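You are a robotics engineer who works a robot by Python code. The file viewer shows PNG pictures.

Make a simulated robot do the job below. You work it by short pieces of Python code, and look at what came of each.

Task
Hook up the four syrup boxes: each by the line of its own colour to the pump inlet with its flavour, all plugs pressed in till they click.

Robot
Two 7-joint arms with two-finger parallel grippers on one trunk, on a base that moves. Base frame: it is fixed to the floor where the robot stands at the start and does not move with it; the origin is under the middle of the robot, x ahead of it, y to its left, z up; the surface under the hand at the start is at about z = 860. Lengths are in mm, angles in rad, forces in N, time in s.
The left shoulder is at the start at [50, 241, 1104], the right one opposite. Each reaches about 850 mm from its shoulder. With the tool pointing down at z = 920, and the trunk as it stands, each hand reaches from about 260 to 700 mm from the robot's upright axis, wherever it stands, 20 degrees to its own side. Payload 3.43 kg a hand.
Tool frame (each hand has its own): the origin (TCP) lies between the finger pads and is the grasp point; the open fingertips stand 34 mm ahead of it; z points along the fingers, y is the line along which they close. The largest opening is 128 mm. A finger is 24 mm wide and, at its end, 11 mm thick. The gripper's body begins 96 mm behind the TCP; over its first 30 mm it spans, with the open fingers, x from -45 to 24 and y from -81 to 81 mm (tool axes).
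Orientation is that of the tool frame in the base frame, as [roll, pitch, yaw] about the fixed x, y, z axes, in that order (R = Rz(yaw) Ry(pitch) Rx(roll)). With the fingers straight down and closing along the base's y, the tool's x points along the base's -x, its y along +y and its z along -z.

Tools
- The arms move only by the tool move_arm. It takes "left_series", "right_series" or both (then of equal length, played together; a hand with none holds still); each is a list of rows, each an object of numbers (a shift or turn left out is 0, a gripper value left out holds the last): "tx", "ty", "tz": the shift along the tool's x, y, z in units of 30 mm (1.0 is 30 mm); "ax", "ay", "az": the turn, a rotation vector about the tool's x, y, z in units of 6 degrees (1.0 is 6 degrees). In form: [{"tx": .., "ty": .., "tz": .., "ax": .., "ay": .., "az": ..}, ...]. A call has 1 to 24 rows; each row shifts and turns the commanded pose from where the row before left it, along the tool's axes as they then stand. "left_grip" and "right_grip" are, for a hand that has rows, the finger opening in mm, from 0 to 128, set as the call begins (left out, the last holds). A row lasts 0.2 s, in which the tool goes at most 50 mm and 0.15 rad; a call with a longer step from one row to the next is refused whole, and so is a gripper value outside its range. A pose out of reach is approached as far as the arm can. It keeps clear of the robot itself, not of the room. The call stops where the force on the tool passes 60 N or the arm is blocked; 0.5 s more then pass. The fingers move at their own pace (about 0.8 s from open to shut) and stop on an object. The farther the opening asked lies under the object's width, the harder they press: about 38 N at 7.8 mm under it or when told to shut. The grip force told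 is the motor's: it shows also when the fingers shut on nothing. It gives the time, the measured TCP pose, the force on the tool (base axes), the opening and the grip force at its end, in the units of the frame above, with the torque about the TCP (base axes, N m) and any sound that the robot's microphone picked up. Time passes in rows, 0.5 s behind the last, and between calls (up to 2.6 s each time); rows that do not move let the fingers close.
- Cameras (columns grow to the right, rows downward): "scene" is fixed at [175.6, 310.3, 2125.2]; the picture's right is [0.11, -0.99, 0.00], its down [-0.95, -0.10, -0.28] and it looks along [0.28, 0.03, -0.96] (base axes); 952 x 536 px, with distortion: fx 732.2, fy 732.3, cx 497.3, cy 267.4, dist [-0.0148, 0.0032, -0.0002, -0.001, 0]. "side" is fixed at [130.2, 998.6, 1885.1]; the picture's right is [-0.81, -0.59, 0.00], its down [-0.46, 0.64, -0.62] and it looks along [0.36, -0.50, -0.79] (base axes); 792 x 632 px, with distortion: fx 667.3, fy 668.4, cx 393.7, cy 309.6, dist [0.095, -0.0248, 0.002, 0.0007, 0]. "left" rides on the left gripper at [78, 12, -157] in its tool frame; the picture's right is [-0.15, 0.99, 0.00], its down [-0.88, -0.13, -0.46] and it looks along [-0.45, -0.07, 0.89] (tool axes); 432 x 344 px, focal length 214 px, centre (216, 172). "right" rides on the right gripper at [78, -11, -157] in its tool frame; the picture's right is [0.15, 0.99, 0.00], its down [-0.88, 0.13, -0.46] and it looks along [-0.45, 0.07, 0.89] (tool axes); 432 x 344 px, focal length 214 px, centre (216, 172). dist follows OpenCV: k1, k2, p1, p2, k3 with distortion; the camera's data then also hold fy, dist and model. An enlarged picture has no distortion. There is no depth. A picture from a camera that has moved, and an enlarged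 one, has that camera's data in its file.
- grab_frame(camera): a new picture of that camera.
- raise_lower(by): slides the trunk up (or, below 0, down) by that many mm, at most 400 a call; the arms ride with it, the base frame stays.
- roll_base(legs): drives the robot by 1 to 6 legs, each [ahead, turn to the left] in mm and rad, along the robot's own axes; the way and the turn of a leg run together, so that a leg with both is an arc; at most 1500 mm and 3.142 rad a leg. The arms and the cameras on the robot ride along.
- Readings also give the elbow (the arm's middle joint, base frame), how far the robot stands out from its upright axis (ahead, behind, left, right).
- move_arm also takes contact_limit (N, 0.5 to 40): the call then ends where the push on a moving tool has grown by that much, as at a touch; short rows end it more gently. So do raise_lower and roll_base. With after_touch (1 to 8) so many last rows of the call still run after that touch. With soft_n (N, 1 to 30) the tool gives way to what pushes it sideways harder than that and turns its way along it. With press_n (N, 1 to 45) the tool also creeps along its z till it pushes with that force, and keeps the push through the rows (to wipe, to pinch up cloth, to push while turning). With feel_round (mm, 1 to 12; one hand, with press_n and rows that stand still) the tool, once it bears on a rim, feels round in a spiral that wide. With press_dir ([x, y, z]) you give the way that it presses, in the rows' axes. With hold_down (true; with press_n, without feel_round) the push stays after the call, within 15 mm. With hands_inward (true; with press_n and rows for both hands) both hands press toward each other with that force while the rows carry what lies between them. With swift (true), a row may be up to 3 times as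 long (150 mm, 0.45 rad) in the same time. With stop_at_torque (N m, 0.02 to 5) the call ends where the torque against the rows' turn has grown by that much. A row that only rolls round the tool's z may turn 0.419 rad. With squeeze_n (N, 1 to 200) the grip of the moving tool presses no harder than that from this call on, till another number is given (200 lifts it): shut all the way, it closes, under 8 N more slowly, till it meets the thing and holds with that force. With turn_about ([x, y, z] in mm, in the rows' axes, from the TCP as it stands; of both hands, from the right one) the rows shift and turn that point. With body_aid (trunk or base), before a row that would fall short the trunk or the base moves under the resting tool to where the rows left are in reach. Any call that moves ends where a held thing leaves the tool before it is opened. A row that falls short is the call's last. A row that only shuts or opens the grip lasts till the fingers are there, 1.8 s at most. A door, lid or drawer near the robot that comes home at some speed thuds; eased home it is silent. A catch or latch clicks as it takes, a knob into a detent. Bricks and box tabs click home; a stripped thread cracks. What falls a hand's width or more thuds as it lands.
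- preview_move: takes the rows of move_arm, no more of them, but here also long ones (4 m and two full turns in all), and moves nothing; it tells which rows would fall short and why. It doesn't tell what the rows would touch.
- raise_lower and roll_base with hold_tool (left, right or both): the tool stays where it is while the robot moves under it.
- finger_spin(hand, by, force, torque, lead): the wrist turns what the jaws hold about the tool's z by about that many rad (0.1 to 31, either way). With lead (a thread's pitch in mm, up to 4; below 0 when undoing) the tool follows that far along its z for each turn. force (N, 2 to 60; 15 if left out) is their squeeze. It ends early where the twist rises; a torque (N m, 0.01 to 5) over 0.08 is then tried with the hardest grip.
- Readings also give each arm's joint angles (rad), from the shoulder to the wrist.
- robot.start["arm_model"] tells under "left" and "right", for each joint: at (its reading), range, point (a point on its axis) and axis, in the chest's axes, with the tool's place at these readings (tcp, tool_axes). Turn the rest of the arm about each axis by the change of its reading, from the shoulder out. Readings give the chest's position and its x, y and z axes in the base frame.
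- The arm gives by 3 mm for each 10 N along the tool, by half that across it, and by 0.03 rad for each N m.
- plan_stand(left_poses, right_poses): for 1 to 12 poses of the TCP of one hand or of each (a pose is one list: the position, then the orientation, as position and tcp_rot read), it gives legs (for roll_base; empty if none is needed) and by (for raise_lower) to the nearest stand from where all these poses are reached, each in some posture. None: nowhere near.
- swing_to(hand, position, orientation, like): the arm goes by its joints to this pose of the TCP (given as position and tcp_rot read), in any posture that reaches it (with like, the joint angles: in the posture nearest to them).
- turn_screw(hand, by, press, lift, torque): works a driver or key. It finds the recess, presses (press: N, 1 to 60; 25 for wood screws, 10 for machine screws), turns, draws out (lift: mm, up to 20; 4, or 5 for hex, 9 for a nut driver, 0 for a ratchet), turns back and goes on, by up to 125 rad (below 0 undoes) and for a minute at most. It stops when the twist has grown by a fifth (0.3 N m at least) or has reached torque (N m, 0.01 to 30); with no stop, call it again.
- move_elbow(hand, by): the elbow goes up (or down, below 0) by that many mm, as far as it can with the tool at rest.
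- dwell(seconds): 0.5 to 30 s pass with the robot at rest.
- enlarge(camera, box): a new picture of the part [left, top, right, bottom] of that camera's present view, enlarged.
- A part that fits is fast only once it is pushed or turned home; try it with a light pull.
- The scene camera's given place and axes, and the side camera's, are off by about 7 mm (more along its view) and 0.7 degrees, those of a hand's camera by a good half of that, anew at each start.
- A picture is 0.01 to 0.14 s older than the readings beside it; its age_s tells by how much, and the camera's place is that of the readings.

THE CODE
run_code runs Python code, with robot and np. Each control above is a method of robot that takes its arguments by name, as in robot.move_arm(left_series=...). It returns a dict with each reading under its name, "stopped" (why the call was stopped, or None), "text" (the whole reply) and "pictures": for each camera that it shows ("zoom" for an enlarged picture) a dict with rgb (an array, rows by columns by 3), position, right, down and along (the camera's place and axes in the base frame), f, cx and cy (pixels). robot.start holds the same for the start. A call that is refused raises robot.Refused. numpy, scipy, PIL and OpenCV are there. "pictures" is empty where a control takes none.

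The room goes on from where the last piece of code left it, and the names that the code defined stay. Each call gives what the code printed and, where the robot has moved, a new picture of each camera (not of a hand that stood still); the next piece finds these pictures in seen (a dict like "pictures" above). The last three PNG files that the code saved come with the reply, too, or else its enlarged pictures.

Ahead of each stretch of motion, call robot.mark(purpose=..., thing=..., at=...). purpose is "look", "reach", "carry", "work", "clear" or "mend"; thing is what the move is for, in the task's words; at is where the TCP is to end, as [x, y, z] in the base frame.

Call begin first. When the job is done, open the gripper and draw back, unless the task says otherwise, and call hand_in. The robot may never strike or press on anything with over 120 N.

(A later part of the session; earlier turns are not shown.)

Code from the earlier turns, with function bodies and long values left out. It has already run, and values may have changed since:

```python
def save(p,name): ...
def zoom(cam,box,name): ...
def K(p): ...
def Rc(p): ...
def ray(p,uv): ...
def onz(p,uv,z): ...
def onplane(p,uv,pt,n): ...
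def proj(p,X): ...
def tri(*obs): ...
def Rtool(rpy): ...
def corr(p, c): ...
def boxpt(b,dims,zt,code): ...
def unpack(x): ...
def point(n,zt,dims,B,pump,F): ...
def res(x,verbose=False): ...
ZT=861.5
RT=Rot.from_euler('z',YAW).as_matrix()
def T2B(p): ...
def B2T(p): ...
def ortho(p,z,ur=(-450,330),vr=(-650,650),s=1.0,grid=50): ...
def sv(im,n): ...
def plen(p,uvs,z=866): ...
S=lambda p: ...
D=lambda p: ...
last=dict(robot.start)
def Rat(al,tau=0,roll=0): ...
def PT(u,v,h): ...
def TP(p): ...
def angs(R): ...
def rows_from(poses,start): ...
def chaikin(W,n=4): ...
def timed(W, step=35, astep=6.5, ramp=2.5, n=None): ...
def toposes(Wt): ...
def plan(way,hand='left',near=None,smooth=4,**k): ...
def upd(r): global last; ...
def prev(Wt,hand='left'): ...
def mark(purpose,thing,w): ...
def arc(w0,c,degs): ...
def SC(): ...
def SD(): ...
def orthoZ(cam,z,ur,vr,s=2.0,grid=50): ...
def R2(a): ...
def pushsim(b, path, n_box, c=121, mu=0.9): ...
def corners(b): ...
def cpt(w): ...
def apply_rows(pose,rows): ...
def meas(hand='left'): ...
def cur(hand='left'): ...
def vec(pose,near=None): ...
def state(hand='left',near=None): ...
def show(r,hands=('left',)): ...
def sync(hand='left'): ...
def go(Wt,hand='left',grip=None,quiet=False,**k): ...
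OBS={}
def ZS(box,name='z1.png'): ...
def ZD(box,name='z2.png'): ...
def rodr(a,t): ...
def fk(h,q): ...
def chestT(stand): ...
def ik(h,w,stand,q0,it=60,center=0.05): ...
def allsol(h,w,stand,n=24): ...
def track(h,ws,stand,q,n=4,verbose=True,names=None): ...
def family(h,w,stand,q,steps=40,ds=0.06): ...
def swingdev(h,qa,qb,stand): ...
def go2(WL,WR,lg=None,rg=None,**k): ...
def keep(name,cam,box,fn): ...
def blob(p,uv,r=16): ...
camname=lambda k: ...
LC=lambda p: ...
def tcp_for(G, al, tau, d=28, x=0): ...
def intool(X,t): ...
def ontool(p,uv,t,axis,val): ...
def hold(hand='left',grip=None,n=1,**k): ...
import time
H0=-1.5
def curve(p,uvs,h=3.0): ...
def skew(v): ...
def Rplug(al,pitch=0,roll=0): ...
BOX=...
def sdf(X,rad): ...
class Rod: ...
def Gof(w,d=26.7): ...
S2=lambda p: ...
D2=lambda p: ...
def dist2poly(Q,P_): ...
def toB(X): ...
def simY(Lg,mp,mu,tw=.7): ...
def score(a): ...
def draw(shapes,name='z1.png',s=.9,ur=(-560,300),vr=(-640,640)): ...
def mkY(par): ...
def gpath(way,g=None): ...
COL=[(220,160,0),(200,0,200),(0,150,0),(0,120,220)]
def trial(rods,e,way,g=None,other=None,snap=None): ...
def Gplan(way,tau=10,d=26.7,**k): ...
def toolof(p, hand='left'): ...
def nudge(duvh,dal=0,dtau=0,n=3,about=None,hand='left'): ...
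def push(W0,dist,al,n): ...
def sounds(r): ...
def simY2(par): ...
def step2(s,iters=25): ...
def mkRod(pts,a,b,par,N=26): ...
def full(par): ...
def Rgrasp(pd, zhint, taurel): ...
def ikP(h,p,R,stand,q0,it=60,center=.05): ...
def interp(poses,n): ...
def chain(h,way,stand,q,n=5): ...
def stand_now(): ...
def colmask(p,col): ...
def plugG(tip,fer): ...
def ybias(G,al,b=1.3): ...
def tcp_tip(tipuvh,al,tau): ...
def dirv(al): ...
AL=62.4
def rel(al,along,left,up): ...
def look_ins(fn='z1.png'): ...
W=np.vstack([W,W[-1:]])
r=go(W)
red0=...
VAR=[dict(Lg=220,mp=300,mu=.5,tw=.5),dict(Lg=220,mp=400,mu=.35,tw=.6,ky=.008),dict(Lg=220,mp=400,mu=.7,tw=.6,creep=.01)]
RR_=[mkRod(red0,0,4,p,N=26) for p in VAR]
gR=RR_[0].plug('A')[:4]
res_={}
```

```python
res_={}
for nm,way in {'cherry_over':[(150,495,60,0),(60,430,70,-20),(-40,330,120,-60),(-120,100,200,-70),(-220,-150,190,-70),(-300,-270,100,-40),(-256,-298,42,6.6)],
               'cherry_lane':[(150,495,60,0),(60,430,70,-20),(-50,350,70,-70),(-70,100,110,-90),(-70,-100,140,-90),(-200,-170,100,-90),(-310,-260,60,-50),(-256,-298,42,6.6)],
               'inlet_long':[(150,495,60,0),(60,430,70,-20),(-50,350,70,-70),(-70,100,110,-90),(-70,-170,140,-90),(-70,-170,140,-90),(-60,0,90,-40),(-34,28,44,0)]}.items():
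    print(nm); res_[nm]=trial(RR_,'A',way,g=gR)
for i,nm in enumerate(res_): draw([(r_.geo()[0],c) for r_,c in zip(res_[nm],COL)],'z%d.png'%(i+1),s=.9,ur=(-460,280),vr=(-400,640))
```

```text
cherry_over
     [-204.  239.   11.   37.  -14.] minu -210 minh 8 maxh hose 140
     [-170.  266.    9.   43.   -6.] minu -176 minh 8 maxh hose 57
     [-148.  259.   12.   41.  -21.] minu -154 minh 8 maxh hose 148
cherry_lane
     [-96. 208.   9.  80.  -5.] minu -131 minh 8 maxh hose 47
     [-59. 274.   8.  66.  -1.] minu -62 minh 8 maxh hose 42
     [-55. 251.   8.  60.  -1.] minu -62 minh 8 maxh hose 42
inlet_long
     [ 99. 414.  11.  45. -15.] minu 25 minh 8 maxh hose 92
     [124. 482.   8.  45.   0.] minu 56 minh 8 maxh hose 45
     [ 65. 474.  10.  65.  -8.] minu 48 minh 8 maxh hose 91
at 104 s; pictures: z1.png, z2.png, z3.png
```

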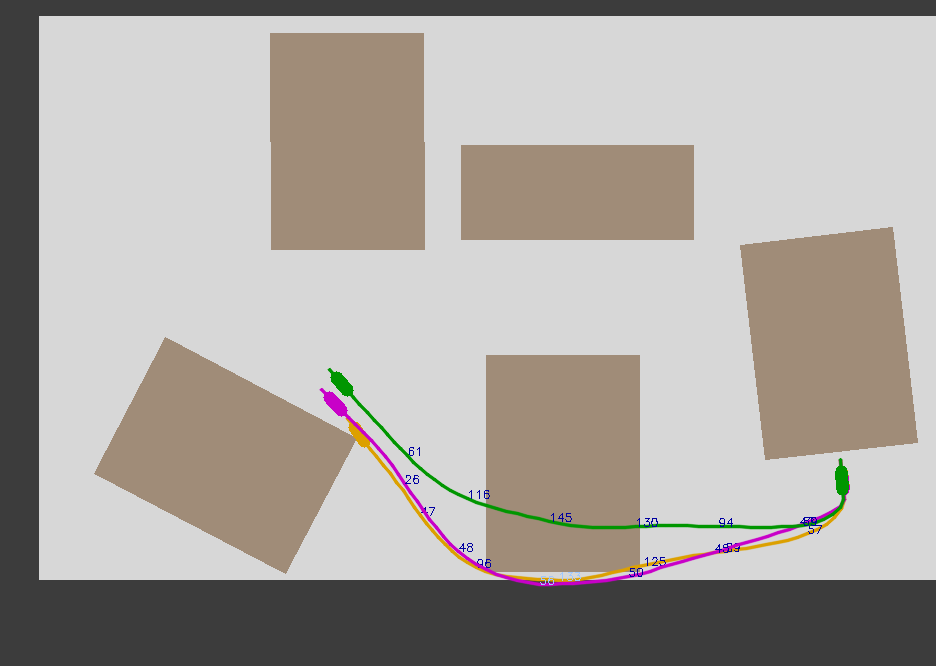

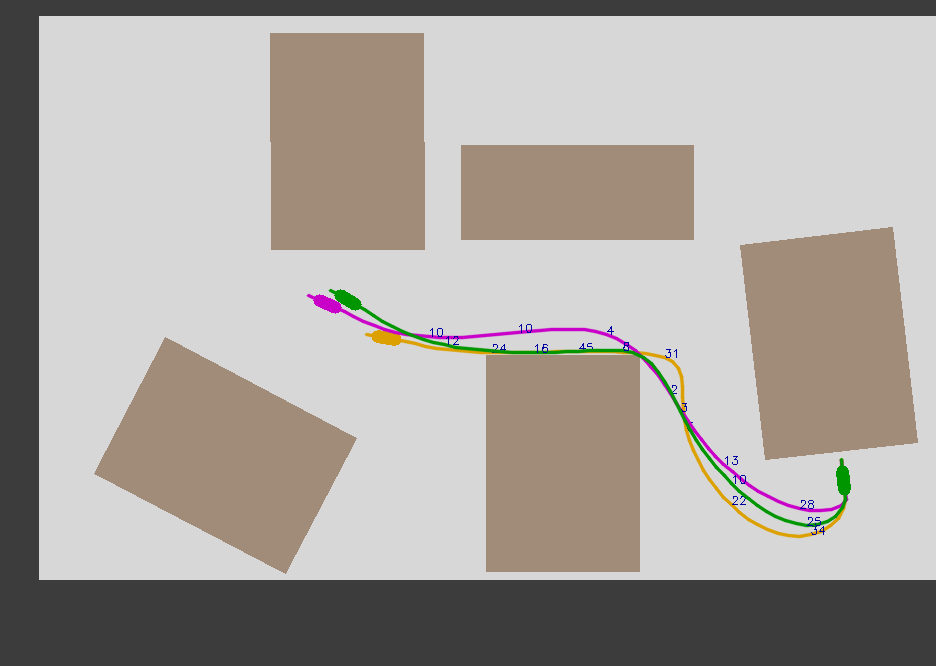

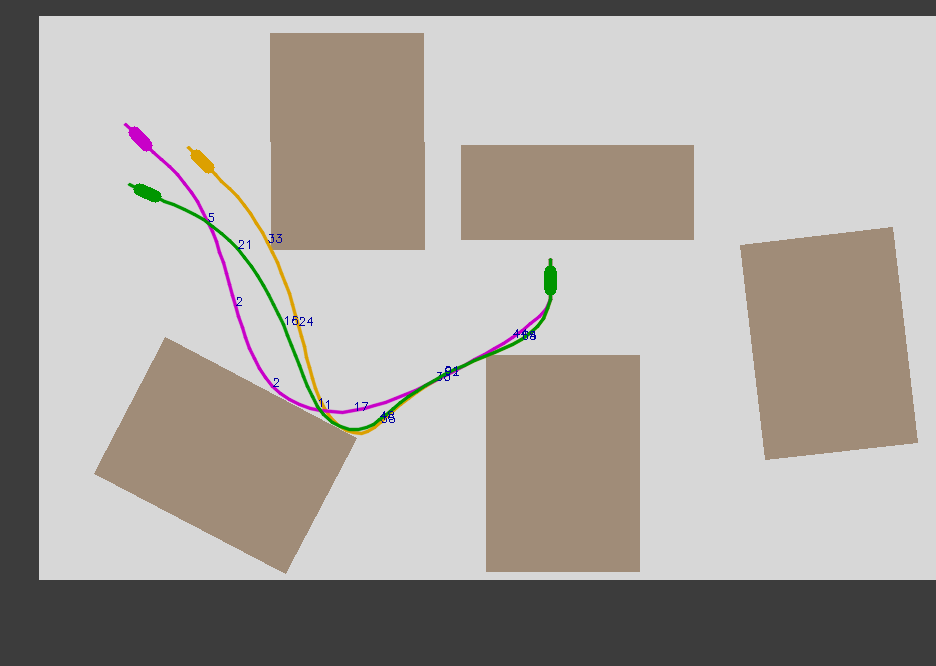

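```python
BOX['y1']=(-42,-33,5,40,6,H0,56); BOX['y2']=(-97,-55,42,26,5,H0,90)
ql=np.array(last['left_joint angles'])
SR=(-648,480,-88,1103); SR2=(-637,170,-88,1103)
g=lambda u,v,h,al,tau=15: tcp_for((u,v,h),al,tau,27)
seq=[g(-300,245,230,62,10),(-330,-200,260,-20,10),(-200,200,260,-20,15),g(100,500,200,0),g(152,500,8,0),g(150,495,60,0),g(60,430,80,-20),g(-50,350,100,-40),g(-75,230,150,-55),g(-65,-80,150,-55),g(-200,-170,110,-70),g(-310,-260,70,-45),g(-256,-298,42,6.6),g(-256,-298,200,6.6),g(-70,250,200,70),g(-70,250,8,70),g(-70,150,100,35),g(-35,28,44,0)]
stands=[stand_now(),(-627,-231,-88,1103)]+[SR]*7+[SR2]*9
q,e,mg=track('left',seq,stands,ql)
way=[(150,495,60,0),(60,430,80,-20),(-50,350,100,-40),(-75,230,150,-55),(-65,-80,150,-55),(-200,-170,110,-70),(-310,-260,70,-45),(-256,-298,42,6.6)]
res_['x']=trial(RR_,'A',way,g=gR)
draw([(r_.geo()[0],c) for r_,c in zip(res_['x'],COL)],'z1.png',s=.9,ur=(-460,280),vr=(-400,640))
```

```text
[-302.2  240.9  256.6   62.    10. ] [-627. -232.   23. 1103.] [2.4, 0.78, -1.98, 1.5, -1.2, 1.77, -1.84] err 0.0 mg 0.24 elbow [-605.  263.  407.]
 [-330. -200.  260.  -20.   10.] [-627 -231  -88 1103] [2.34, 0.48, -0.15, 2.37, 0.34, 1.78, 0.76] err 0.0 mg 0.14 elbow [-236. -452.  447.]
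 [-200.  200.  260.  -20.   15.] [-648  480  -88 1103] [1.76, -0.36, 0.84, 2.01, 1.17, 1.96, 2.51] err 0.0 mg 0.05 elbow [-489.  147.  311.]
 [ 93.  500.  226.1   0.   15. ] [-648  480  -88 1103] [2.37, 0.71, 0.95, 1.41, 1.2, 1.5, 2.34] err 0.0 mg 0.51 elbow [-186.  297.  410.]
 [145.  500.   34.1   0.   15. ] [-648  480  -88 1103] [2.08, 0.95, 1.44, 1.39, 1.43, 1.16, 2.29] err 0.0 mg 0.71 elbow [-137.  305.  324.]
 [143.  495.   86.1   0.   15. ] [-648  480  -88 1103] [2.1, 0.91, 1.3, 1.38, 1.41, 1.29, 2.33] err 0.0 mg 0.67 elbow [-144.  298.  336.]
 [ 53.4 432.4 106.1 -20.   15. ] [-648  480  -88 1103] [2.16, 0.58, 1.32, 1.79, 1.37, 1.29, 1.88] err 0.0 mg 0.72 elbow [-212.  242.  384.]
 [-55.4 354.5 126.1 -40.   15. ] [-648  480  -88 1103] [2.18, 0.19, 1.36, 2.15, 1.28, 1.31, 1.58] err 0.0 mg 0.37 elbow [-320.  197.  418.]
 [-79.  235.7 176.1 -55.   15. ] [-648  480  -88 1103] [2.19, -0.07, 1.44, 1.99, 1.2, 1.42, 1.76] err 0.0 mg 0.34 elbow [-397.  186.  423.]
 [-69.  -74.3 176.1 -55.   15. ] [-637  170  -88 1103] [2.19, -0.07, 1.45, 1.99, 1.2, 1.41, 1.76] err 0.0 mg 0.33 elbow [-387. -122.  425.]
 [-202.4 -163.4  136.1  -70.    15. ] [-637  170  -88 1103] [2.64, -0.36, 2.15, 2.19, 0.98, 0.93, 2.02] err 0.0 mg 0.04 elbow [-482.  -27.  496.]
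 [-314.9 -255.1   96.1  -45.    15. ] [-637  170  -88 1103] [2.63, -0.4, 2.57, 2.06, 0.87, 0.75, 3.0] err 54.7 mg 0.0 elbow [-500.  -32.  486.]
 [-262.9 -298.8   68.1    6.6   15. ] [-637  170  -88 1103] [1.23, -0.4, 0.91, 1.66, 1.67, 1.87, 3.0] err 198.5 mg 0.0 elbow [-491. -154.  157.]
 [-262.9 -298.8  226.1    6.6   15. ] [-637  170  -88 1103] [1.58, -0.4, 0.85, 1.39, 1.48, 2.01, 3.0] err 174.0 mg 0.0 elbow [-491. -166.  259.]
 [-72.4 243.4 226.1  70.   15. ] [-637  170  -88 1103] [1.84, 0.75, 0.78, 1.96, 1.15, 1.77, 3.0] err 2.4 mg 0.0 elbow [-166.  -70.  314.]
 [-72.4 243.4  34.1  70.   15. ] [-637  170  -88 1103] [1.65, 0.64, 1.48, 2.22, 1.52, 1.31, 3.0] err 6.0 mg 0.0 elbow [-185. -100.  262.]
 [-75.7 146.  126.1  35.   15. ] [-637  170  -88 1103] [1.82, 0.3, 1.17, 2.28, 1.3, 1.42, 2.64] err 0.0 mg 0.23 elbow [-276. -147.  321.]
 [-42.   28.   70.1   0.   15. ] [-637  170  -88 1103] [1.87, 0.1, 1.49, 2.2, 1.49, 1.25, 2.34] err 0.0 mg 0.32 elbow [-333. -162.  332.]
     [-181.  269.   13.   52.  -22.] minu -186 minh 8 maxh hose 147
     [-139.  260.   12.   50.  -20.] minu -143 minh 8 maxh hose 146
     [-98. 257.  13.  46. -23.] minu -103 minh 8 maxh hose 152
at 104 s; pictures: z1.png
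```

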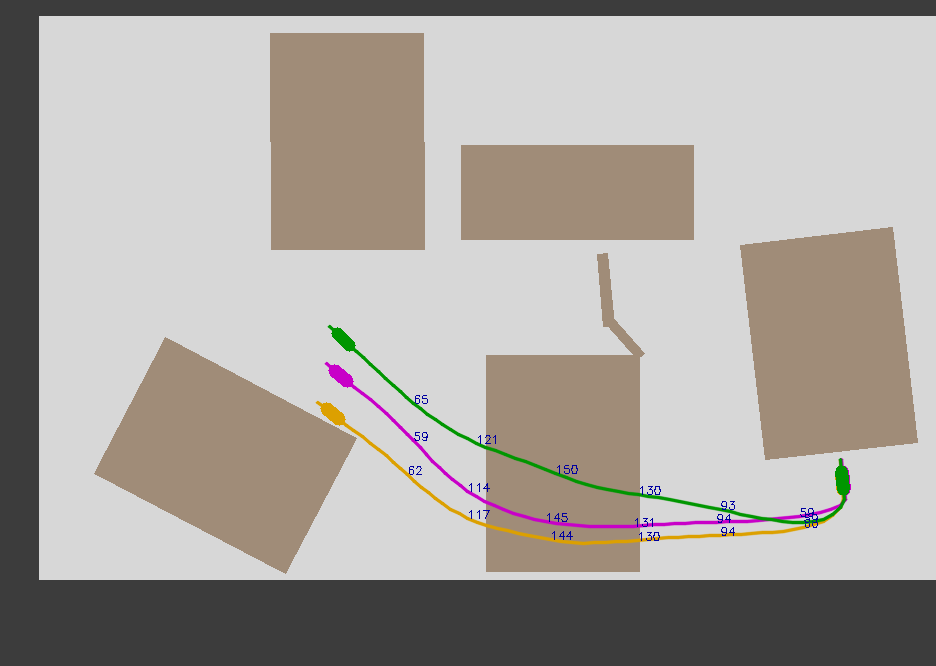

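```python
def ride(w,s0,s1):
    c0,R0=chestT(s0); c1,R1=chestT(s1); M=R1@R0.T; w=np.array(list(w)+[0]*(6-len(w)),float)
    return vec((c1+M@(PT(*w[:3])-c0),M@Rat(*w[3:])),near=w[3]+s1[2]-s0[2])
Sn=stand_now()
wpark=np.array([-330,250,270,62,10,0.]); print(ride(wpark,Sn,SR))
q,e,mg=track('left',[state(),wpark],Sn,ql)
seq=[ride(wpark,Sn,SR),g(0,400,220,-15),g(120,500,150,0),g(152,500,8,0),g(150,495,60,0),g(60,430,70,-20),g(-50,350,70,-50),g(-68,200,105,-72),g(-60,-110,105,-72),g(-200,-165,80,-85),g(-310,-260,60,-50),g(-256,-298,42,6.6),g(-256,-298,200,6.6),g(-70,250,200,70),g(-70,250,8,70),g(-70,150,100,35),g(-35,28,44,0)]
q,e,mg=track('left',seq,[SR]*8+[SR2]*9,q)
way=[(150,495,60,0),(60,430,70,-20),(-50,350,70,-50),(-68,200,105,-72),(-68,200,105,-72),(-60,-110,105,-72),(-60,-110,105,-72),(-200,-165,70,-85),(-310,-260,55,-50),(-256,-298,42,6.6)]
res_['x']=trial(RR_,'A',way,g=gR)
draw([(r_.geo()[0],c) for r_,c in zip(res_['x'],COL)],'z1.png',s=.9,ur=(-460,280),vr=(-400,640))
```

```text
[-304.4   30.   270.   -49.    10.     0. ]
 [-295.1  259.3   70.8   62.2    9.9] [-627. -232.   23. 1103.] [1.95, 0.96, -1.88, 1.74, -1.53, 1.52, -1.71] err 0.0 mg 0.49 elbow [-604.  305.  308.]
 [-330.  250.  270.   62.   10.] [-627. -232.   23. 1103.] [2.46, 0.85, -1.99, 1.54, -1.19, 1.82, -1.85] err 0.0 mg 0.19 elbow [-629.  269.  406.]
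 [-304.4   30.   270.   -49.    10. ] [-648  480  -88 1103] [2.46, 0.85, -1.99, 1.54, -1.19, 1.82, -1.85] err 0.0 mg 0.19 elbow [-180.  302.  406.]
 [ -6.8 401.8 246.1 -15.   15. ] [-648  480  -88 1103] [2.9, 1.68, -1.09, 2.01, -0.71, 2.01, -1.42] err 568.7 mg 0.0 elbow [-96. 462. 227.]
 [113.  500.  176.1   0.   15. ] [-648  480  -88 1103] [1.29, 2.4, -1.1, 1.42, -1.55, 1.66, -2.54] err 0.0 mg 0.16 elbow [-190.  652.  311.]
 [145.  500.   34.1   0.   15. ] [-648  480  -88 1103] [1.37, 2.35, -1.53, 1.39, -1.56, 1.27, -2.54] err 0.0 mg 0.21 elbow [-178.  646.  282.]
 [143.  495.   86.1   0.   15. ] [-648  480  -88 1103] [1.31, 2.35, -1.38, 1.38, -1.54, 1.4, -2.55] err 0.0 mg 0.21 elbow [-179.  644.  298.]
 [ 53.4 432.4  96.1 -20.   15. ] [-648  480  -88 1103] [1.51, 2.45, -1.31, 1.8, -1.61, 1.55, -2.6] err 0.0 mg 0.12 elbow [-201.  671.  260.]
 [-54.5 355.4  96.1 -50.   15. ] [-648  480  -88 1103] [1.62, 2.44, -1.28, 2.15, -1.52, 1.61, -2.76] err 0.0 mg 0.13 elbow [-198.  670.  237.]
 [-70.2 206.6 131.1 -72.   15. ] [-648  480  -88 1103] [1.23, 2.01, -0.98, 1.93, -1.4, 1.53, -2.88] err 0.0 mg 0.12 elbow [-122.  556.  291.]
 [ -62.2 -103.4  131.1  -72.    15. ] [-637  170  -88 1103] [1.18, 2.03, -0.95, 1.94, -1.38, 1.5, -2.88] err 0.0 mg 0.13 elbow [-113.  248.  299.]
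 [-200.6 -158.   106.1  -85.    15. ] [-637  170  -88 1103] [0.95, 1.8, -0.69, 2.22, -1.43, 1.49, -2.6] err 0.0 mg 0.3 elbow [-91. 177. 287.]
 [-314.5 -254.6   86.1  -50.    15. ] [-637  170  -88 1103] [1.82, 1.09, -1.62, 2.07, -1.65, 1.69, -1.52] err 0.0 mg 0.32 elbow [-123.  -18.  281.]
 [-262.9 -298.8   68.1    6.6   15. ] [-637  170  -88 1103] [1.98, 0.9, -1.97, 1.65, -1.51, 1.67, -0.8] err 0.0 mg 0.34 elbow [-157.  -57.  317.]
 [-262.9 -298.8  226.1    6.6   15. ] [-637  170  -88 1103] [2.38, 0.74, -2.13, 1.42, -1.24, 1.84, -0.98] err 0.0 mg 0.17 elbow [-192.  -39.  408.]
 [-72.4 243.4 226.1  70.   15. ] [-637  170  -88 1103] [2.97, 0.28, -1.1, 2.51, -2.12, 2.01, -1.29] err 1280.4 mg 0.0 elbow [-323.   87.  541.]
 [-72.4 243.4  34.1  70.   15. ] [-637  170  -88 1103] [2.76, 0.49, 1.38, 2.22, 0.6, 0.43, -2.65] err 0.0 mg 0.2 elbow [-227.   40.  488.]
 [-75.7 146.  126.1  35.   15. ] [-637  170  -88 1103] [2.85, 0.06, 1.54, 2.28, 0.27, 0.61, -2.77] err 0.0 mg 0.12 elbow [-354.   41.  537.]
 [-42.   28.   70.1   0.   15. ] [-637  170  -88 1103] [2.97, 0.28, 1.94, 2.2, -0.06, 0.38, -2.76] err 1.8 mg 0.0 elbow [-290.   74.  529.]
     [-119.  281.    9.   82.    4.] minu -120 minh 8 maxh hose 71
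     [-41. 246.   9.  73.   4.] minu -43 minh 8 maxh hose 94
     [-79. 296.  10.  67.  -9.] minu -82 minh 8 maxh hose 43
at 104 s; pictures: z1.png
```

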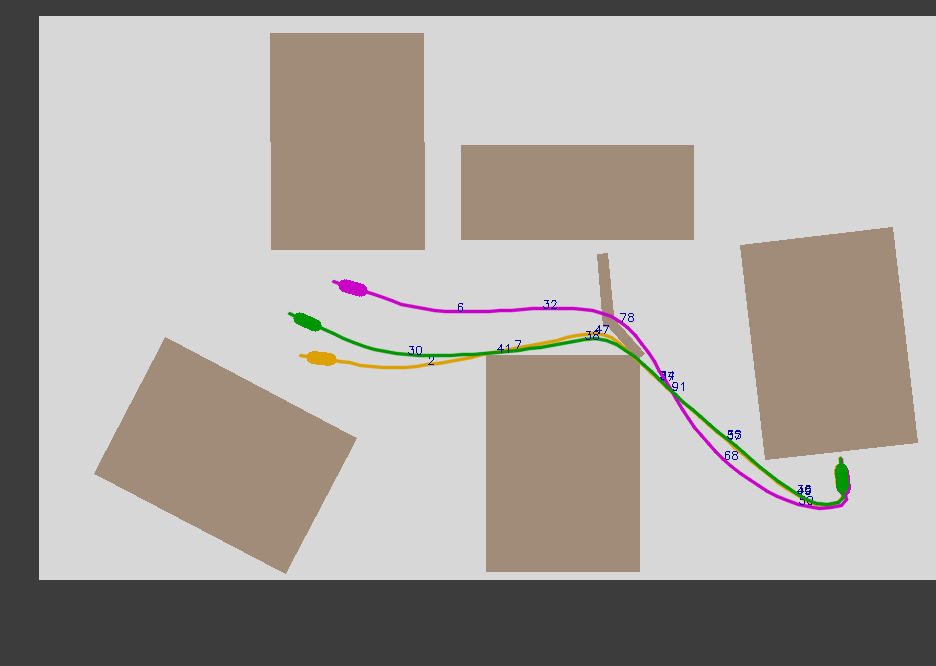

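```python
fl=LC(OBS['floorL'])
for n,uv in {'tile0':(331,56),'tile1':(290,215),'counter a':(371,193),'counter b':(410,131),'fridge':(225,210),'leg':(165,55)}.items(): print(n,B2T(onz(fl,uv,0)))
print(last['stands out'],last['right_elbow'],TP(np.array(last['right_elbow'])))
SR=(-652,560,-88.2,1103); SR2=(-639,140,-88.2,1103); SR3=(-639,140,-40,1103)
q,e,mg=track('left',[state(),wpark],Sn,ql,verbose=False)
seq=[ride(wpark,Sn,SR),g(-100,300,230,-30),g(100,490,150,0),g(152,500,8,0),g(60,430,70,-20),g(-50,370,80,-50),g(-70,300,105,-68),g(-57,-120,105,-68),g(-200,-165,70,-85),g(-310,-260,55,-50),g(-256,-298,42,6.6),g(-256,-298,220,6.6)]
q,e,mg=track('left',seq,[SR]*7+[SR2]*5,q)
seq=[ride(seq[-1],SR2,SR3),g(-70,250,150,70),g(-70,250,8,70),g(-70,150,100,35),g(-35,28,44,0)]
q,e,mg=track('left',seq,SR3,q)
```

```text
tile0 [-1130.5   474.7     0. ]
tile1 [-1299.1  1691.5     0. ]
counter a [-1872.8  1385.5     0. ]
counter b [-1829.7   840.9     0. ]
fridge [-727.9 1670.8    0. ]
leg [-279.6  552.1    0. ]
[544.0, 280.0, 549.0, 588.0] [363.8, -377.7, 1235.8] [-347.2 -675.8  374.3]
 [-310.   108.8  270.   -49.2   10. ] [-652.   560.   -88.2 1103. ] [2.46, 0.85, -1.99, 1.54, -1.19, 1.82, -1.85] err 0.0 mg 0.19 elbow [-185.  381.  406.]
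 [-106.1  303.5  256.1  -30.    15. ] [-652.   560.   -88.2 1103. ] [2.41, 1.55, -1.45, 1.85, -1.58, 2.01, -1.95] err 175.3 mg 0.0 elbow [-99. 512. 262.]
 [ 93.  490.  176.1   0.   15. ] [-652.   560.   -88.2 1103. ] [1.11, 2.32, -1.03, 1.51, -1.46, 1.59, -2.31] err 0.0 mg 0.25 elbow [-176.  698.  340.]
 [145.  500.   34.1   0.   15. ] [-652.   560.   -88.2 1103. ] [1.21, 2.2, -1.47, 1.39, -1.51, 1.23, -2.38] err 0.0 mg 0.36 elbow [-152.  681.  302.]
 [ 53.4 432.4  96.1 -20.   15. ] [-652.   560.   -88.2 1103. ] [1.26, 2.29, -1.24, 1.76, -1.52, 1.42, -2.43] err 0.0 mg 0.28 elbow [-169.  704.  306.]
 [-54.5 375.4 106.1 -50.   15. ] [-652.   560.   -88.2 1103. ] [1.39, 2.28, -1.19, 2.08, -1.47, 1.5, -2.64] err 0.0 mg 0.29 elbow [-168.  709.  282.]
 [-72.6 306.5 131.1 -68.   15. ] [-652.   560.   -88.2 1103. ] [1.25, 2.09, -1.0, 1.98, -1.39, 1.51, -2.84] err 0.0 mg 0.17 elbow [-136.  654.  296.]
 [ -59.6 -113.5  131.1  -68.    15. ] [-639.   140.   -88.2 1103. ] [1.23, 2.09, -0.99, 1.98, -1.38, 1.51, -2.84] err 0.0 mg 0.16 elbow [-124.  235.  299.]
 [-200.6 -158.    96.1  -85.    15. ] [-639.   140.   -88.2 1103. ] [1.11, 1.92, -0.88, 2.3, -1.41, 1.42, -2.63] err 0.0 mg 0.21 elbow [-102.  184.  294.]
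 [-314.5 -254.6   81.1  -50.    15. ] [-639.   140.   -88.2 1103. ] [1.77, 1.17, -1.55, 2.19, -1.65, 1.72, -1.48] err 0.0 mg 0.29 elbow [-115.  -30.  269.]
 [-262.9 -298.8   68.1    6.6   15. ] [-639.   140.   -88.2 1103. ] [2.01, 0.99, -1.97, 1.79, -1.52, 1.69, -0.75] err 0.0 mg 0.32 elbow [-143.  -66.  314.]
 [-262.9 -298.8  246.1    6.6   15. ] [-639.   140.   -88.2 1103. ] [2.48, 0.79, -2.16, 1.51, -1.2, 1.89, -0.95] err 0.0 mg 0.12 elbow [-183.  -46.  416.]
 [-61.2 127.9 246.1  54.8  15. ] [-639  140  -40 1103] [2.48, 0.79, -2.16, 1.51, -1.2, 1.89, -0.95] err 0.0 mg 0.12 elbow [-196.  355.  416.]
 [-72.4 243.4 176.1  70.   15. ] [-639  140  -40 1103] [2.47, 1.23, -2.12, 1.84, -1.39, 2.0, -0.71] err 0.0 mg 0.01 elbow [-198.  458.  330.]
 [-72.4 243.4  34.1  70.   15. ] [-639  140  -40 1103] [1.93, 1.36, -1.91, 1.98, -1.65, 1.77, -0.63] err 0.0 mg 0.24 elbow [-192.  470.  265.]
 [-75.7 146.  126.1  35.   15. ] [-639  140  -40 1103] [2.2, 1.08, -1.98, 1.91, -1.48, 1.75, -1.08] err 0.0 mg 0.26 elbow [-171.  407.  332.]
 [-42.   28.   70.1   0.   15. ] [-639  140  -40 1103] [1.9, 0.85, -1.85, 1.68, -1.62, 1.51, -1.63] err 0.0 mg 0.5 elbow [-144.  326.  308.]
at 104 s; pictures: none, as the robot has not moved
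```

```python
s=state(); w0=push([s],4,AL,1)[-1]
W=np.vstack([[w0,w0],timed(chaikin([w0,w0+[-2,-3,50,0,0,0],(-320,250,172,62,10,0)]),step=30)])
mark('clear','yellow line plug',(-320,250,272))
r=go(W,grip=34)
r=upd(robot.raise_lower(by=100)); sync('left'); sync('right'); show(r,('left','right'))
a=ZS([300,390,470,490],'z1.png')
```

```text
left meas [-322.6  248.2  170.4   61.8   10.6   -0.1] aim [-320.  250.  172.   62.   10.   -0.] F [-0.4  1.  -0.4] T [-0.03, 0.03, 0.0] w 34.2 gf 0.1 q [2.34, 0.94, -2.07, 1.76, -1.3, 1.61, -1.75]
t 106.0 stopped None {} base [-1.3, 1.9, 0.606] chest [0.3, -0.4, 1102.3]
left meas [-321.7  248.8  269.8   61.8   10.5   -0.1] aim [-321.7  248.8  269.8   61.8   10.5   -0.1] F [ 0.1 -0.3  0.2] T [-0.03, -0.0, 0.0] w 34.2 gf 0.0 q [2.35, 0.93, -2.09, 1.75, -1.3, 1.6, -1.76]
right meas [-242.  -426.1  398.5  -61.    -6.7   -0.1] aim [-242.  -426.1  398.5  -61.    -6.7   -0.1] F [-0.   0.4 -0.3] T [0.01, 0.02, -0.04] w 40.0 gf 0.0 q [2.96, 1.16, -2.17, 1.88, -0.75, 2.02, -0.88]
t 107.8 stopped None {} base [-1.3, 1.9, 0.606] chest [0.2, 1.0, 1201.0]
at 108 s; pictures: scene, right, left, side, z1.png
```

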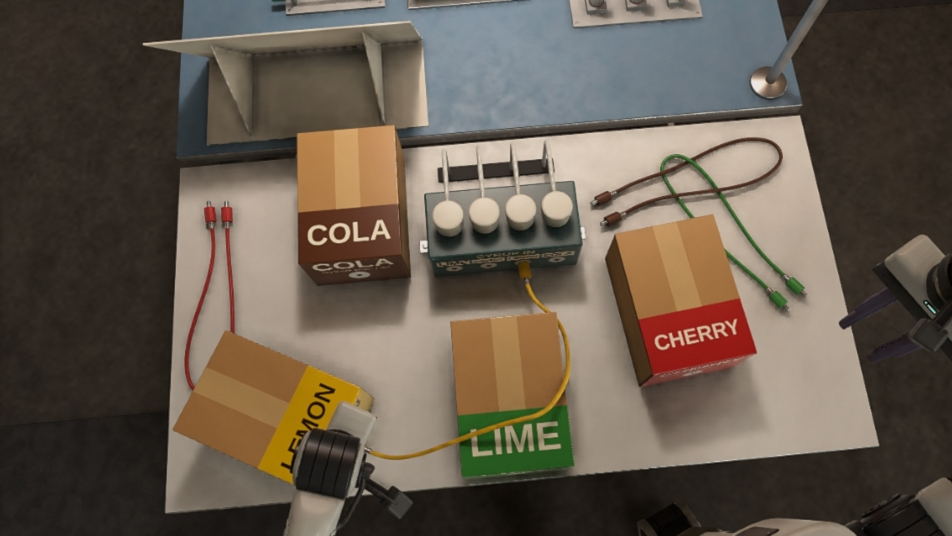

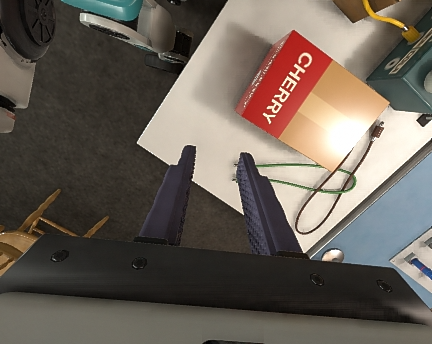

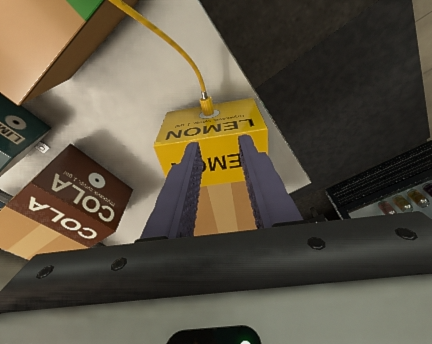

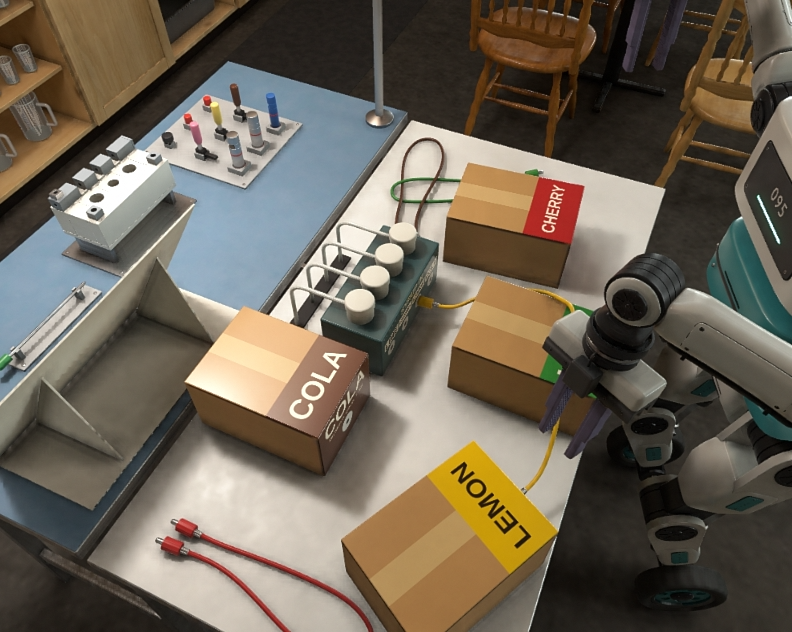

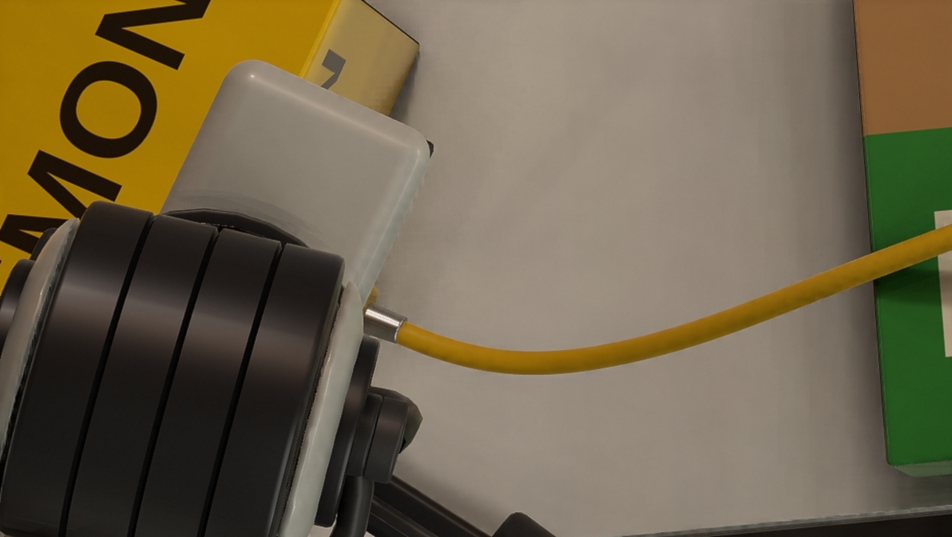

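```python
import inspect
a=robot.grab_frame(camera='scene'); b=robot.grab_frame(camera='side')
from PIL import Image
Image.fromarray(a['pictures']['scene']['rgb']).save('s_now.png'); Image.fromarray(b['pictures']['side']['rgb']).save('d_now.png')
print(a['text'][:1500])
```

```text
taken
at 108 s; pictures: s_now.png, d_now.png
```

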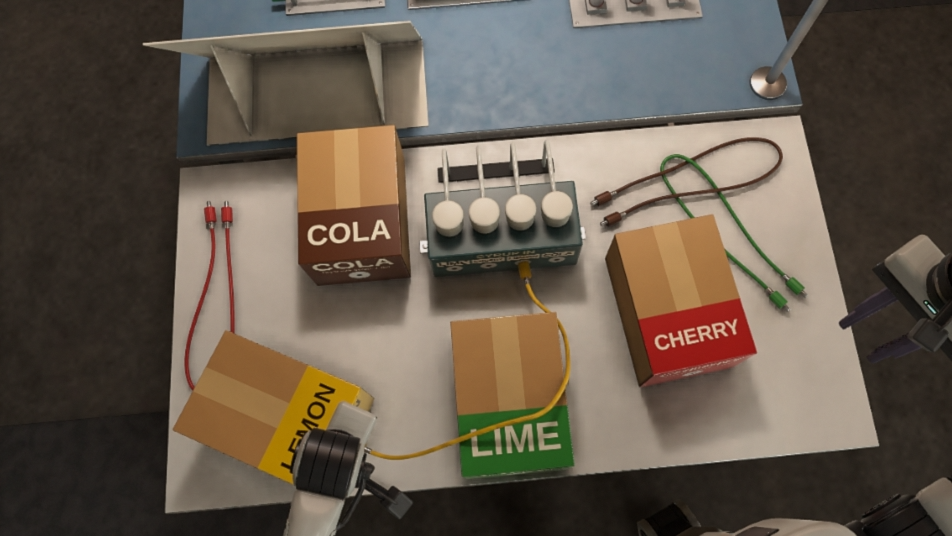

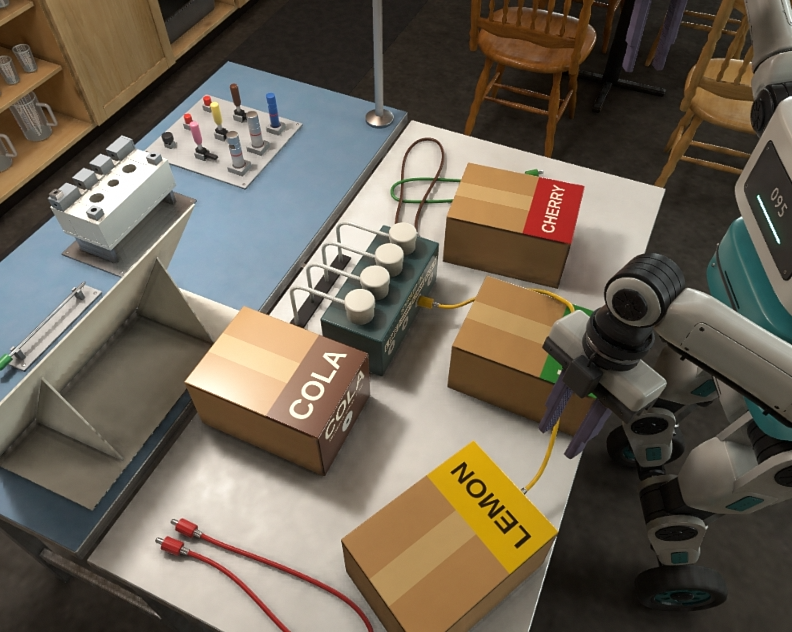

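```python
print({k:v for k,v in last.items() if k not in('pictures','text')})
p=robot.grab_frame(camera='left')['pictures']['left']; Image.fromarray(p['rgb']).resize((864,688)).save('z1.png')
seen['scene']=a_=robot.grab_frame(camera='scene')['pictures']['scene']
seen['side']=robot.grab_frame(camera='side')['pictures']['side']
im=orthoZ('scene',ZT+8,(-380,270),(150,620),1.4); sv(im,'z2.png')
```

```text
{'stopped': None, 'time': 107.8, 'left_position': [201.5, 532.9, 1131.3], 'left_tcp_rot': [-3.139, 0.183, -1.859], 'left_ft_force': [0.2, -0.3, 0.2], 'left_wrist_torque': [-0.03, -0.01, 0.0], 'left_gripper_width': 34.2, 'left_gripper_force': 0.0, 'left_joint angles': [2.354, 0.932, -2.086, 1.749, -1.295, 1.604, -1.756], 'left_elbow': [-108.6, 509.5, 1332.5], 'right_position': [416.2, -111.9, 1260.0], 'right_tcp_rot': [-3.14, -0.117, 2.28], 'right_ft_force': [-0.1, 0.4, -0.3], 'right_wrist_torque': [0.01, 0.02, -0.04], 'right_gripper_width': 40.0, 'right_gripper_force': 0.0, 'right_joint angles': [2.958, 1.161, -2.168, 1.88, -0.754, 2.016, -0.88], 'right_elbow': [366.5, -379.6, 1335.2], 'trunk travel left (down, up)': [-374.0, 27.0], 'robot x, y, heading': [-1.3, 1.9, 0.606], 'stands out': [515.0, 280.0, 551.0, 588.0], 'chest position': [0.2, 1.0, 1201.0], 'chest axes': [[0.8233, 0.5676, -0.0002], [-0.5676, 0.8233, 0.0], [0.0001, 0.0001, 1.0]], 'arm_model': {'left': {'at': [-0.33667, 2.47575, 0.88296, 1.64916, 2.45184, -1.75266, 0.72937], 'range': [[-1.15192, 2.96706], [-0.40143, 2.56563], [-2.56563, 2.56563], [0.03491, 2.51327], [-2.86234, 2.86234], [-2.00713, 2.00713], [-3.00197, 3.00197]], 'point': [[50.0, 176.8, 0.0], [50.0, 241.2, 0.0], [74.2, 298.6, 69.0], [145.7, 420.5, 234.9], [222.5, 369.0, 267.6], [372.3, 235.6, 304.6], [372.4, 235.6, 249.6]], 'axis': [[0.0, -1.0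, 0.0], [0.9438, 0.0, -0.3304], [-0.2598, -0.6177, -0.7423], [0.5997, 0.4993, -0.6254], [-0.7342, 0.6541, -0.1818], [-0.6651, -0.7467, -0.0004], [-0.001, 0.0003, 1.0]], 'slides': [False, False, False, False, False, False, False], 'tcp': [372.6, 235.5, 68.6], 'tool_axes': [[-1.0, -0.0017, -0.001], [-0.0017, 1.0, -0.0003], [0.001, -0.0003, -1.0]]}, 'right': {'at': [2.35672, 0.2885, -1.48248, 1.31441, -0.86115, 2.00992, -1.91463], 'range': [[-1.15192, 2.96706], [-0.40143, 2.56563], [-2.56563, 2.56563], [0.03491, 2.51327], [-2.86234, 2.86234], [-2.00713, 2.00713], [-3.00197, 3.00197]], 'point': [[50.0, -176.7, 0.0], [50.0, -241.1, 0.0], [113.0, -267.6, 63.1], [262.8, -310.2, 215.5], [304.5, -238.8, 268.2], [366.8, -65.1, 355.2], [366.8, -65.0, 300.2]], 'axis': [[0.0, -1.0, 0.0], [0.7075, 0.0, -0.7067], [0.6775, -0.2844, 0.6783], [-0.7225, -0.0845, 0.6862], [0.3052, 0.8516, 0.4262], [-0.9414, 0.3374, -0.0001], [0.0005, 0.0011, -1.0]], 'slides': [False, False, False, False, False, False, False], 'tcp': [366.9, -64.9, 119.2], 'tool_axes': [[-1.0, 0.0003, -0.0005], [0.0003, 1.0, 0.0011], [0.0005, 0.0011, -1.0]]}}, "left joints allow a turn about the tool's z of": [1.222, -4.887], "right joints allow a turn about the tool's z of": [3.84, -2.094], 'stopped in row 12 (left hand)': "the force on the tool changed by as much as was asked; the commanded pose now lies on the row's line, as far along as the tool got", 'left_mean force': [-0.06, 0.08, 0.45], 'right_mean force': [-0.52, 1.03, -0.19], 'stopped in row 11 (left hand)': "the force on the tool changed by as much as was asked; the commanded pose now lies on the row's line, as far along as the tool got", 'heard': 'snap', 'right hand out of reach, approached as far as the arm can': 'row 19 (row 19: joint 1, 6 at its end (1 is at the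 shoulder); short by 12.0 mm and 0.035 rad)', 'stopped in row 4 (left hand)': "the force on the tool changed by as much as was asked; the commanded pose now lies on the row's line, as far along as the tool got", 'stopped in row 8 (left hand)': "the force on the tool changed by as much as was asked; the commanded pose now lies on the row's line, as far along as the tool got"}
at 108 s; pictures: z1.png, z2.png
```

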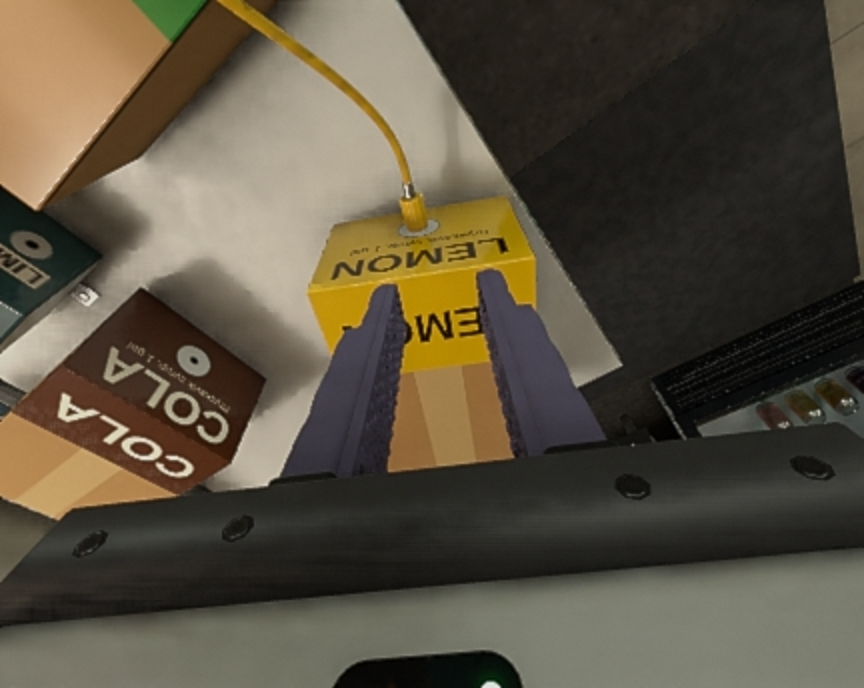

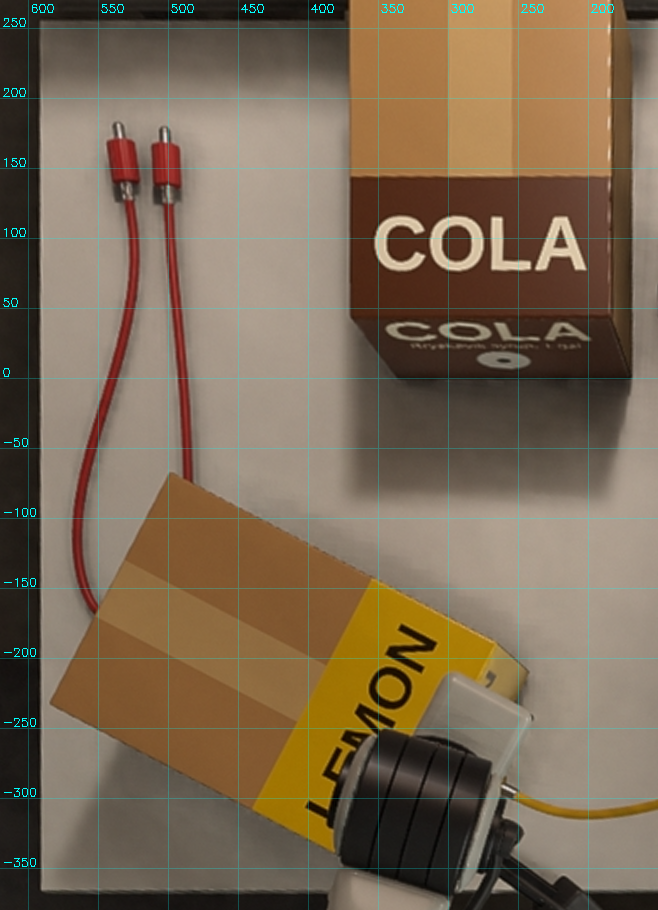

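```python
q0=np.array(last['left_joint angles']); s0=stand_now(); print(s0)
for zc in (1201,1103):
    SR=(-652,560,-88.2,zc); SR2=(-639,140,-88.2,zc)
    w0=ride(state('left'),s0,(-652,560,-88.2,1201)); w0[2]+=zc-1201
    lane=[(150,495,60,0),(60,430,70,-20),(-50,370,80,-50),(-70,300,105,-68)]
    ws=[w0,(-100,300,230,-30,10),tcp_for((150,500,110),0,10,26.5),tcp_for((150,500,8.4),0,10,26.5)]+[tcp_for(g[:3],g[3],10,26.5) for g in lane]
    wr=ride(ws[-1],SR,SR2); ws2=[wr]+[tcp_for(g[:3],g[3],10,26.5) for g in [(-200,-165,70,-85),(-310,-260,55,-50),(-270,-300,43,6.6),(-240,-296,43,6.6)]]
    print('z',zc); np.set_printoptions(suppress=True,precision=1,linewidth=200)
    q,_,_=track('left',ws+ws2,[SR]*len(ws)+[SR2]*len(ws2),q0)
```

```text
(-627, -231, np.float64(23.0), 1201)
z 1201
 [-315.1  101.8  269.8  -49.4   10.5] [-652.   560.   -88.2 1201. ] [2.24, 0.96, -1.93, 1.75, -1.35, 1.68, -1.74] err 0.0 mg 0.33 elbow [-161.  370.  453.]
 [-100.  300.  230.  -30.   10.] [-652.   560.   -88.2 1201. ] [1.34, 1.9, -0.98, 2.02, -1.5, 1.8, -1.99] err 0.0 mg 0.21 elbow [-113.  606.  369.]
 [145.4 500.  136.1   0.   10. ] [-652.   560.   -88.2 1201. ] [1.18, 2.15, -1.44, 1.27, -1.42, 1.31, -2.46] err 0.0 mg 0.42 elbow [-144.  667.  400.]
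 [145.4 500.   34.5   0.   10. ] [-652.   560.   -88.2 1201. ] [1.24, 2.06, -1.77, 1.24, -1.37, 1.03, -2.45] err 0.0 mg 0.5 elbow [-131.  650.  378.]
 [145.4 495.   86.1   0.   10. ] [-652.   560.   -88.2 1201. ] [1.17, 2.11, -1.59, 1.27, -1.38, 1.16, -2.45] err 0.0 mg 0.46 elbow [-137.  657.  394.]
 [ 55.7 431.6  96.1 -20.   10. ] [-652.   560.   -88.2 1201. ] [1.14, 2.21, -1.49, 1.7, -1.46, 1.14, -2.44] err 0.0 mg 0.36 elbow [-154.  679.  411.]
 [-53.  373.5 106.1 -50.   10. ] [-652.   560.   -88.2 1201. ] [1.2, 2.23, -1.42, 2.06, -1.53, 1.18, -2.62] err 0.0 mg 0.33 elbow [-158.  687.  406.]
 [-71.7 304.3 131.1 -68.   10. ] [-652.   560.   -88.2 1201. ] [1.19, 2.04, -1.27, 1.98, -1.49, 1.3, -2.82] err 0.0 mg 0.18 elbow [-128.  639.  391.]
 [ -58.7 -115.7  131.1  -68.    10. ] [-639.   140.   -88.2 1201. ] [1.19, 2.04, -1.26, 1.98, -1.48, 1.3, -2.82] err 0.0 mg 0.18 elbow [-115.  219.  392.]
 [-200.4 -160.4   96.1  -85.    10. ] [-639.   140.   -88.2 1201. ] [1.03, 1.83, -1.16, 2.28, -1.64, 1.25, -2.58] err 0.0 mg 0.23 elbow [-94. 156. 378.]
 [-313.  -256.5   81.1  -50.    10. ] [-639.   140.   -88.2 1201. ] [1.34, 1.18, -1.4, 2.14, -1.84, 1.59, -1.53] err 0.0 mg 0.38 elbow [-113.  -27.  312.]
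 [-274.6 -300.5   69.1    6.6   10. ] [-639.   140.   -88.2 1201. ] [1.61, 1.04, -1.74, 1.79, -1.7, 1.56, -0.73] err 0.0 mg 0.44 elbow [-134.  -69.  342.]
 [-244.6 -296.5   69.1    6.6   10. ] [-639.   140.   -88.2 1201. ] [1.64, 1.1, -1.78, 1.78, -1.7, 1.54, -0.8] err 0.0 mg 0.47 elbow [-124.  -52.  347.]
z 1103
 [-315.1  101.8  171.8  -49.4   10.5] [-652.   560.   -88.2 1103. ] [2.24, 0.96, -1.93, 1.75, -1.35, 1.68, -1.74] err 0.0 mg 0.33 elbow [-161.  370.  355.]
 [-100.  300.  230.  -30.   10.] [-652.   560.   -88.2 1103. ] [1.95, 1.61, -1.11, 1.82, -1.56, 2.01, -1.98] err 139.7 mg 0.0 elbow [-99. 524. 252.]
 [145.4 500.  136.1   0.   10. ] [-652.   560.   -88.2 1103. ] [0.98, 2.19, -1.13, 1.18, -1.35, 1.5, -2.52] err 0.0 mg 0.38 elbow [-150.  658.  339.]
 [145.4 500.   34.5   0.   10. ] [-652.   560.   -88.2 1103. ] [1.13, 2.15, -1.45, 1.27, -1.38, 1.27, -2.47] err 0.0 mg 0.41 elbow [-144.  664.  309.]
 [145.4 495.   86.1   0.   10. ] [-652.   560.   -88.2 1103. ] [1.06, 2.17, -1.28, 1.24, -1.37, 1.39, -2.48] err 0.0 mg 0.4 elbow [-146.  661.  324.]
 [ 55.7 431.6  96.1 -20.   10. ] [-652.   560.   -88.2 1103. ] [1.16, 2.25, -1.21, 1.66, -1.42, 1.44, -2.49] err 0.0 mg 0.32 elbow [-161.  687.  320.]
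 [-53.  373.5 106.1 -50.   10. ] [-652.   560.   -88.2 1103. ] [1.27, 2.24, -1.13, 2.0, -1.4, 1.52, -2.65] err 0.0 mg 0.33 elbow [-160.  692.  302.]
 [-71.7 304.3 131.1 -68.   10. ] [-652.   560.   -88.2 1103. ] [1.08, 2.05, -0.89, 1.9, -1.33, 1.55, -2.85] err 0.0 mg 0.16 elbow [-131.  635.  313.]
 [ -58.7 -115.7  131.1  -68.    10. ] [-639.   140.   -88.2 1103. ] [1.07, 2.06, -0.89, 1.9, -1.33, 1.54, -2.85] err 0.0 mg 0.15 elbow [-119.  216.  316.]
 [-200.4 -160.4   96.1  -85.    10. ] [-639.   140.   -88.2 1103. ] [0.89, 1.88, -0.68, 2.24, -1.36, 1.47, -2.63] err 0.0 mg 0.28 elbow [-99. 161. 306.]
 [-313.  -256.5   81.1  -50.    10. ] [-639.   140.   -88.2 1103. ] [1.75, 1.17, -1.53, 2.11, -1.58, 1.72, -1.55] err 0.0 mg 0.29 elbow [-115.  -31.  268.]
 [-274.6 -300.5   69.1    6.6   10. ] [-639.   140.   -88.2 1103. ] [1.98, 1.01, -1.92, 1.78, -1.48, 1.66, -0.76] err 0.0 mg 0.35 elbow [-138.  -62.  308.]
 [-244.6 -296.5   69.1    6.6   10. ] [-639.   140.   -88.2 1103. ] [1.99, 1.08, -1.92, 1.77, -1.51, 1.67, -0.84] err 0.0 mg 0.33 elbow [-127.  -45.  302.]
at 108 s; pictures: none, as the robot has not moved
```

```python
t0=time.time()
wayR=[(150,495,60,0),(60,430,70,-20),(-50,370,80,-50),(-70,300,105,-68),(-60,-120,105,-68),(-200,-165,70,-85),(-310,-260,55,-50),(-285,-302,43,6.6),(-245,-297,43,6.6)]
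outs=trial(RR_,'A',wayR,gR); print(time.time()-t0)
sh=[]
for o,c in zip(outs,COL):
    n=len(o.log)
    for f in (.2,.4,.65,1): sh.append((o.log[int((n-1)*f)],c))
draw(sh)
for o in outs: print('max v',round(max(x[:,1].max() for x in o.log)),'max u',round(max(x[:,0].max() for x in o.log)))
```

```text
[-104.  183.   11.   85.  -14.] minu -142 minh 8 maxh hose 93
     [-43. 246.   8.  74.   4.] minu -45 minh 8 maxh hose 105
     [-80. 287.  10.  68.  -9.] minu -83 minh 8 maxh hose 44
33.548792600631714
max v 649 max u 252
max v 653 max u 252
max v 650 max u 268
at 108 s; pictures: z1.png
```

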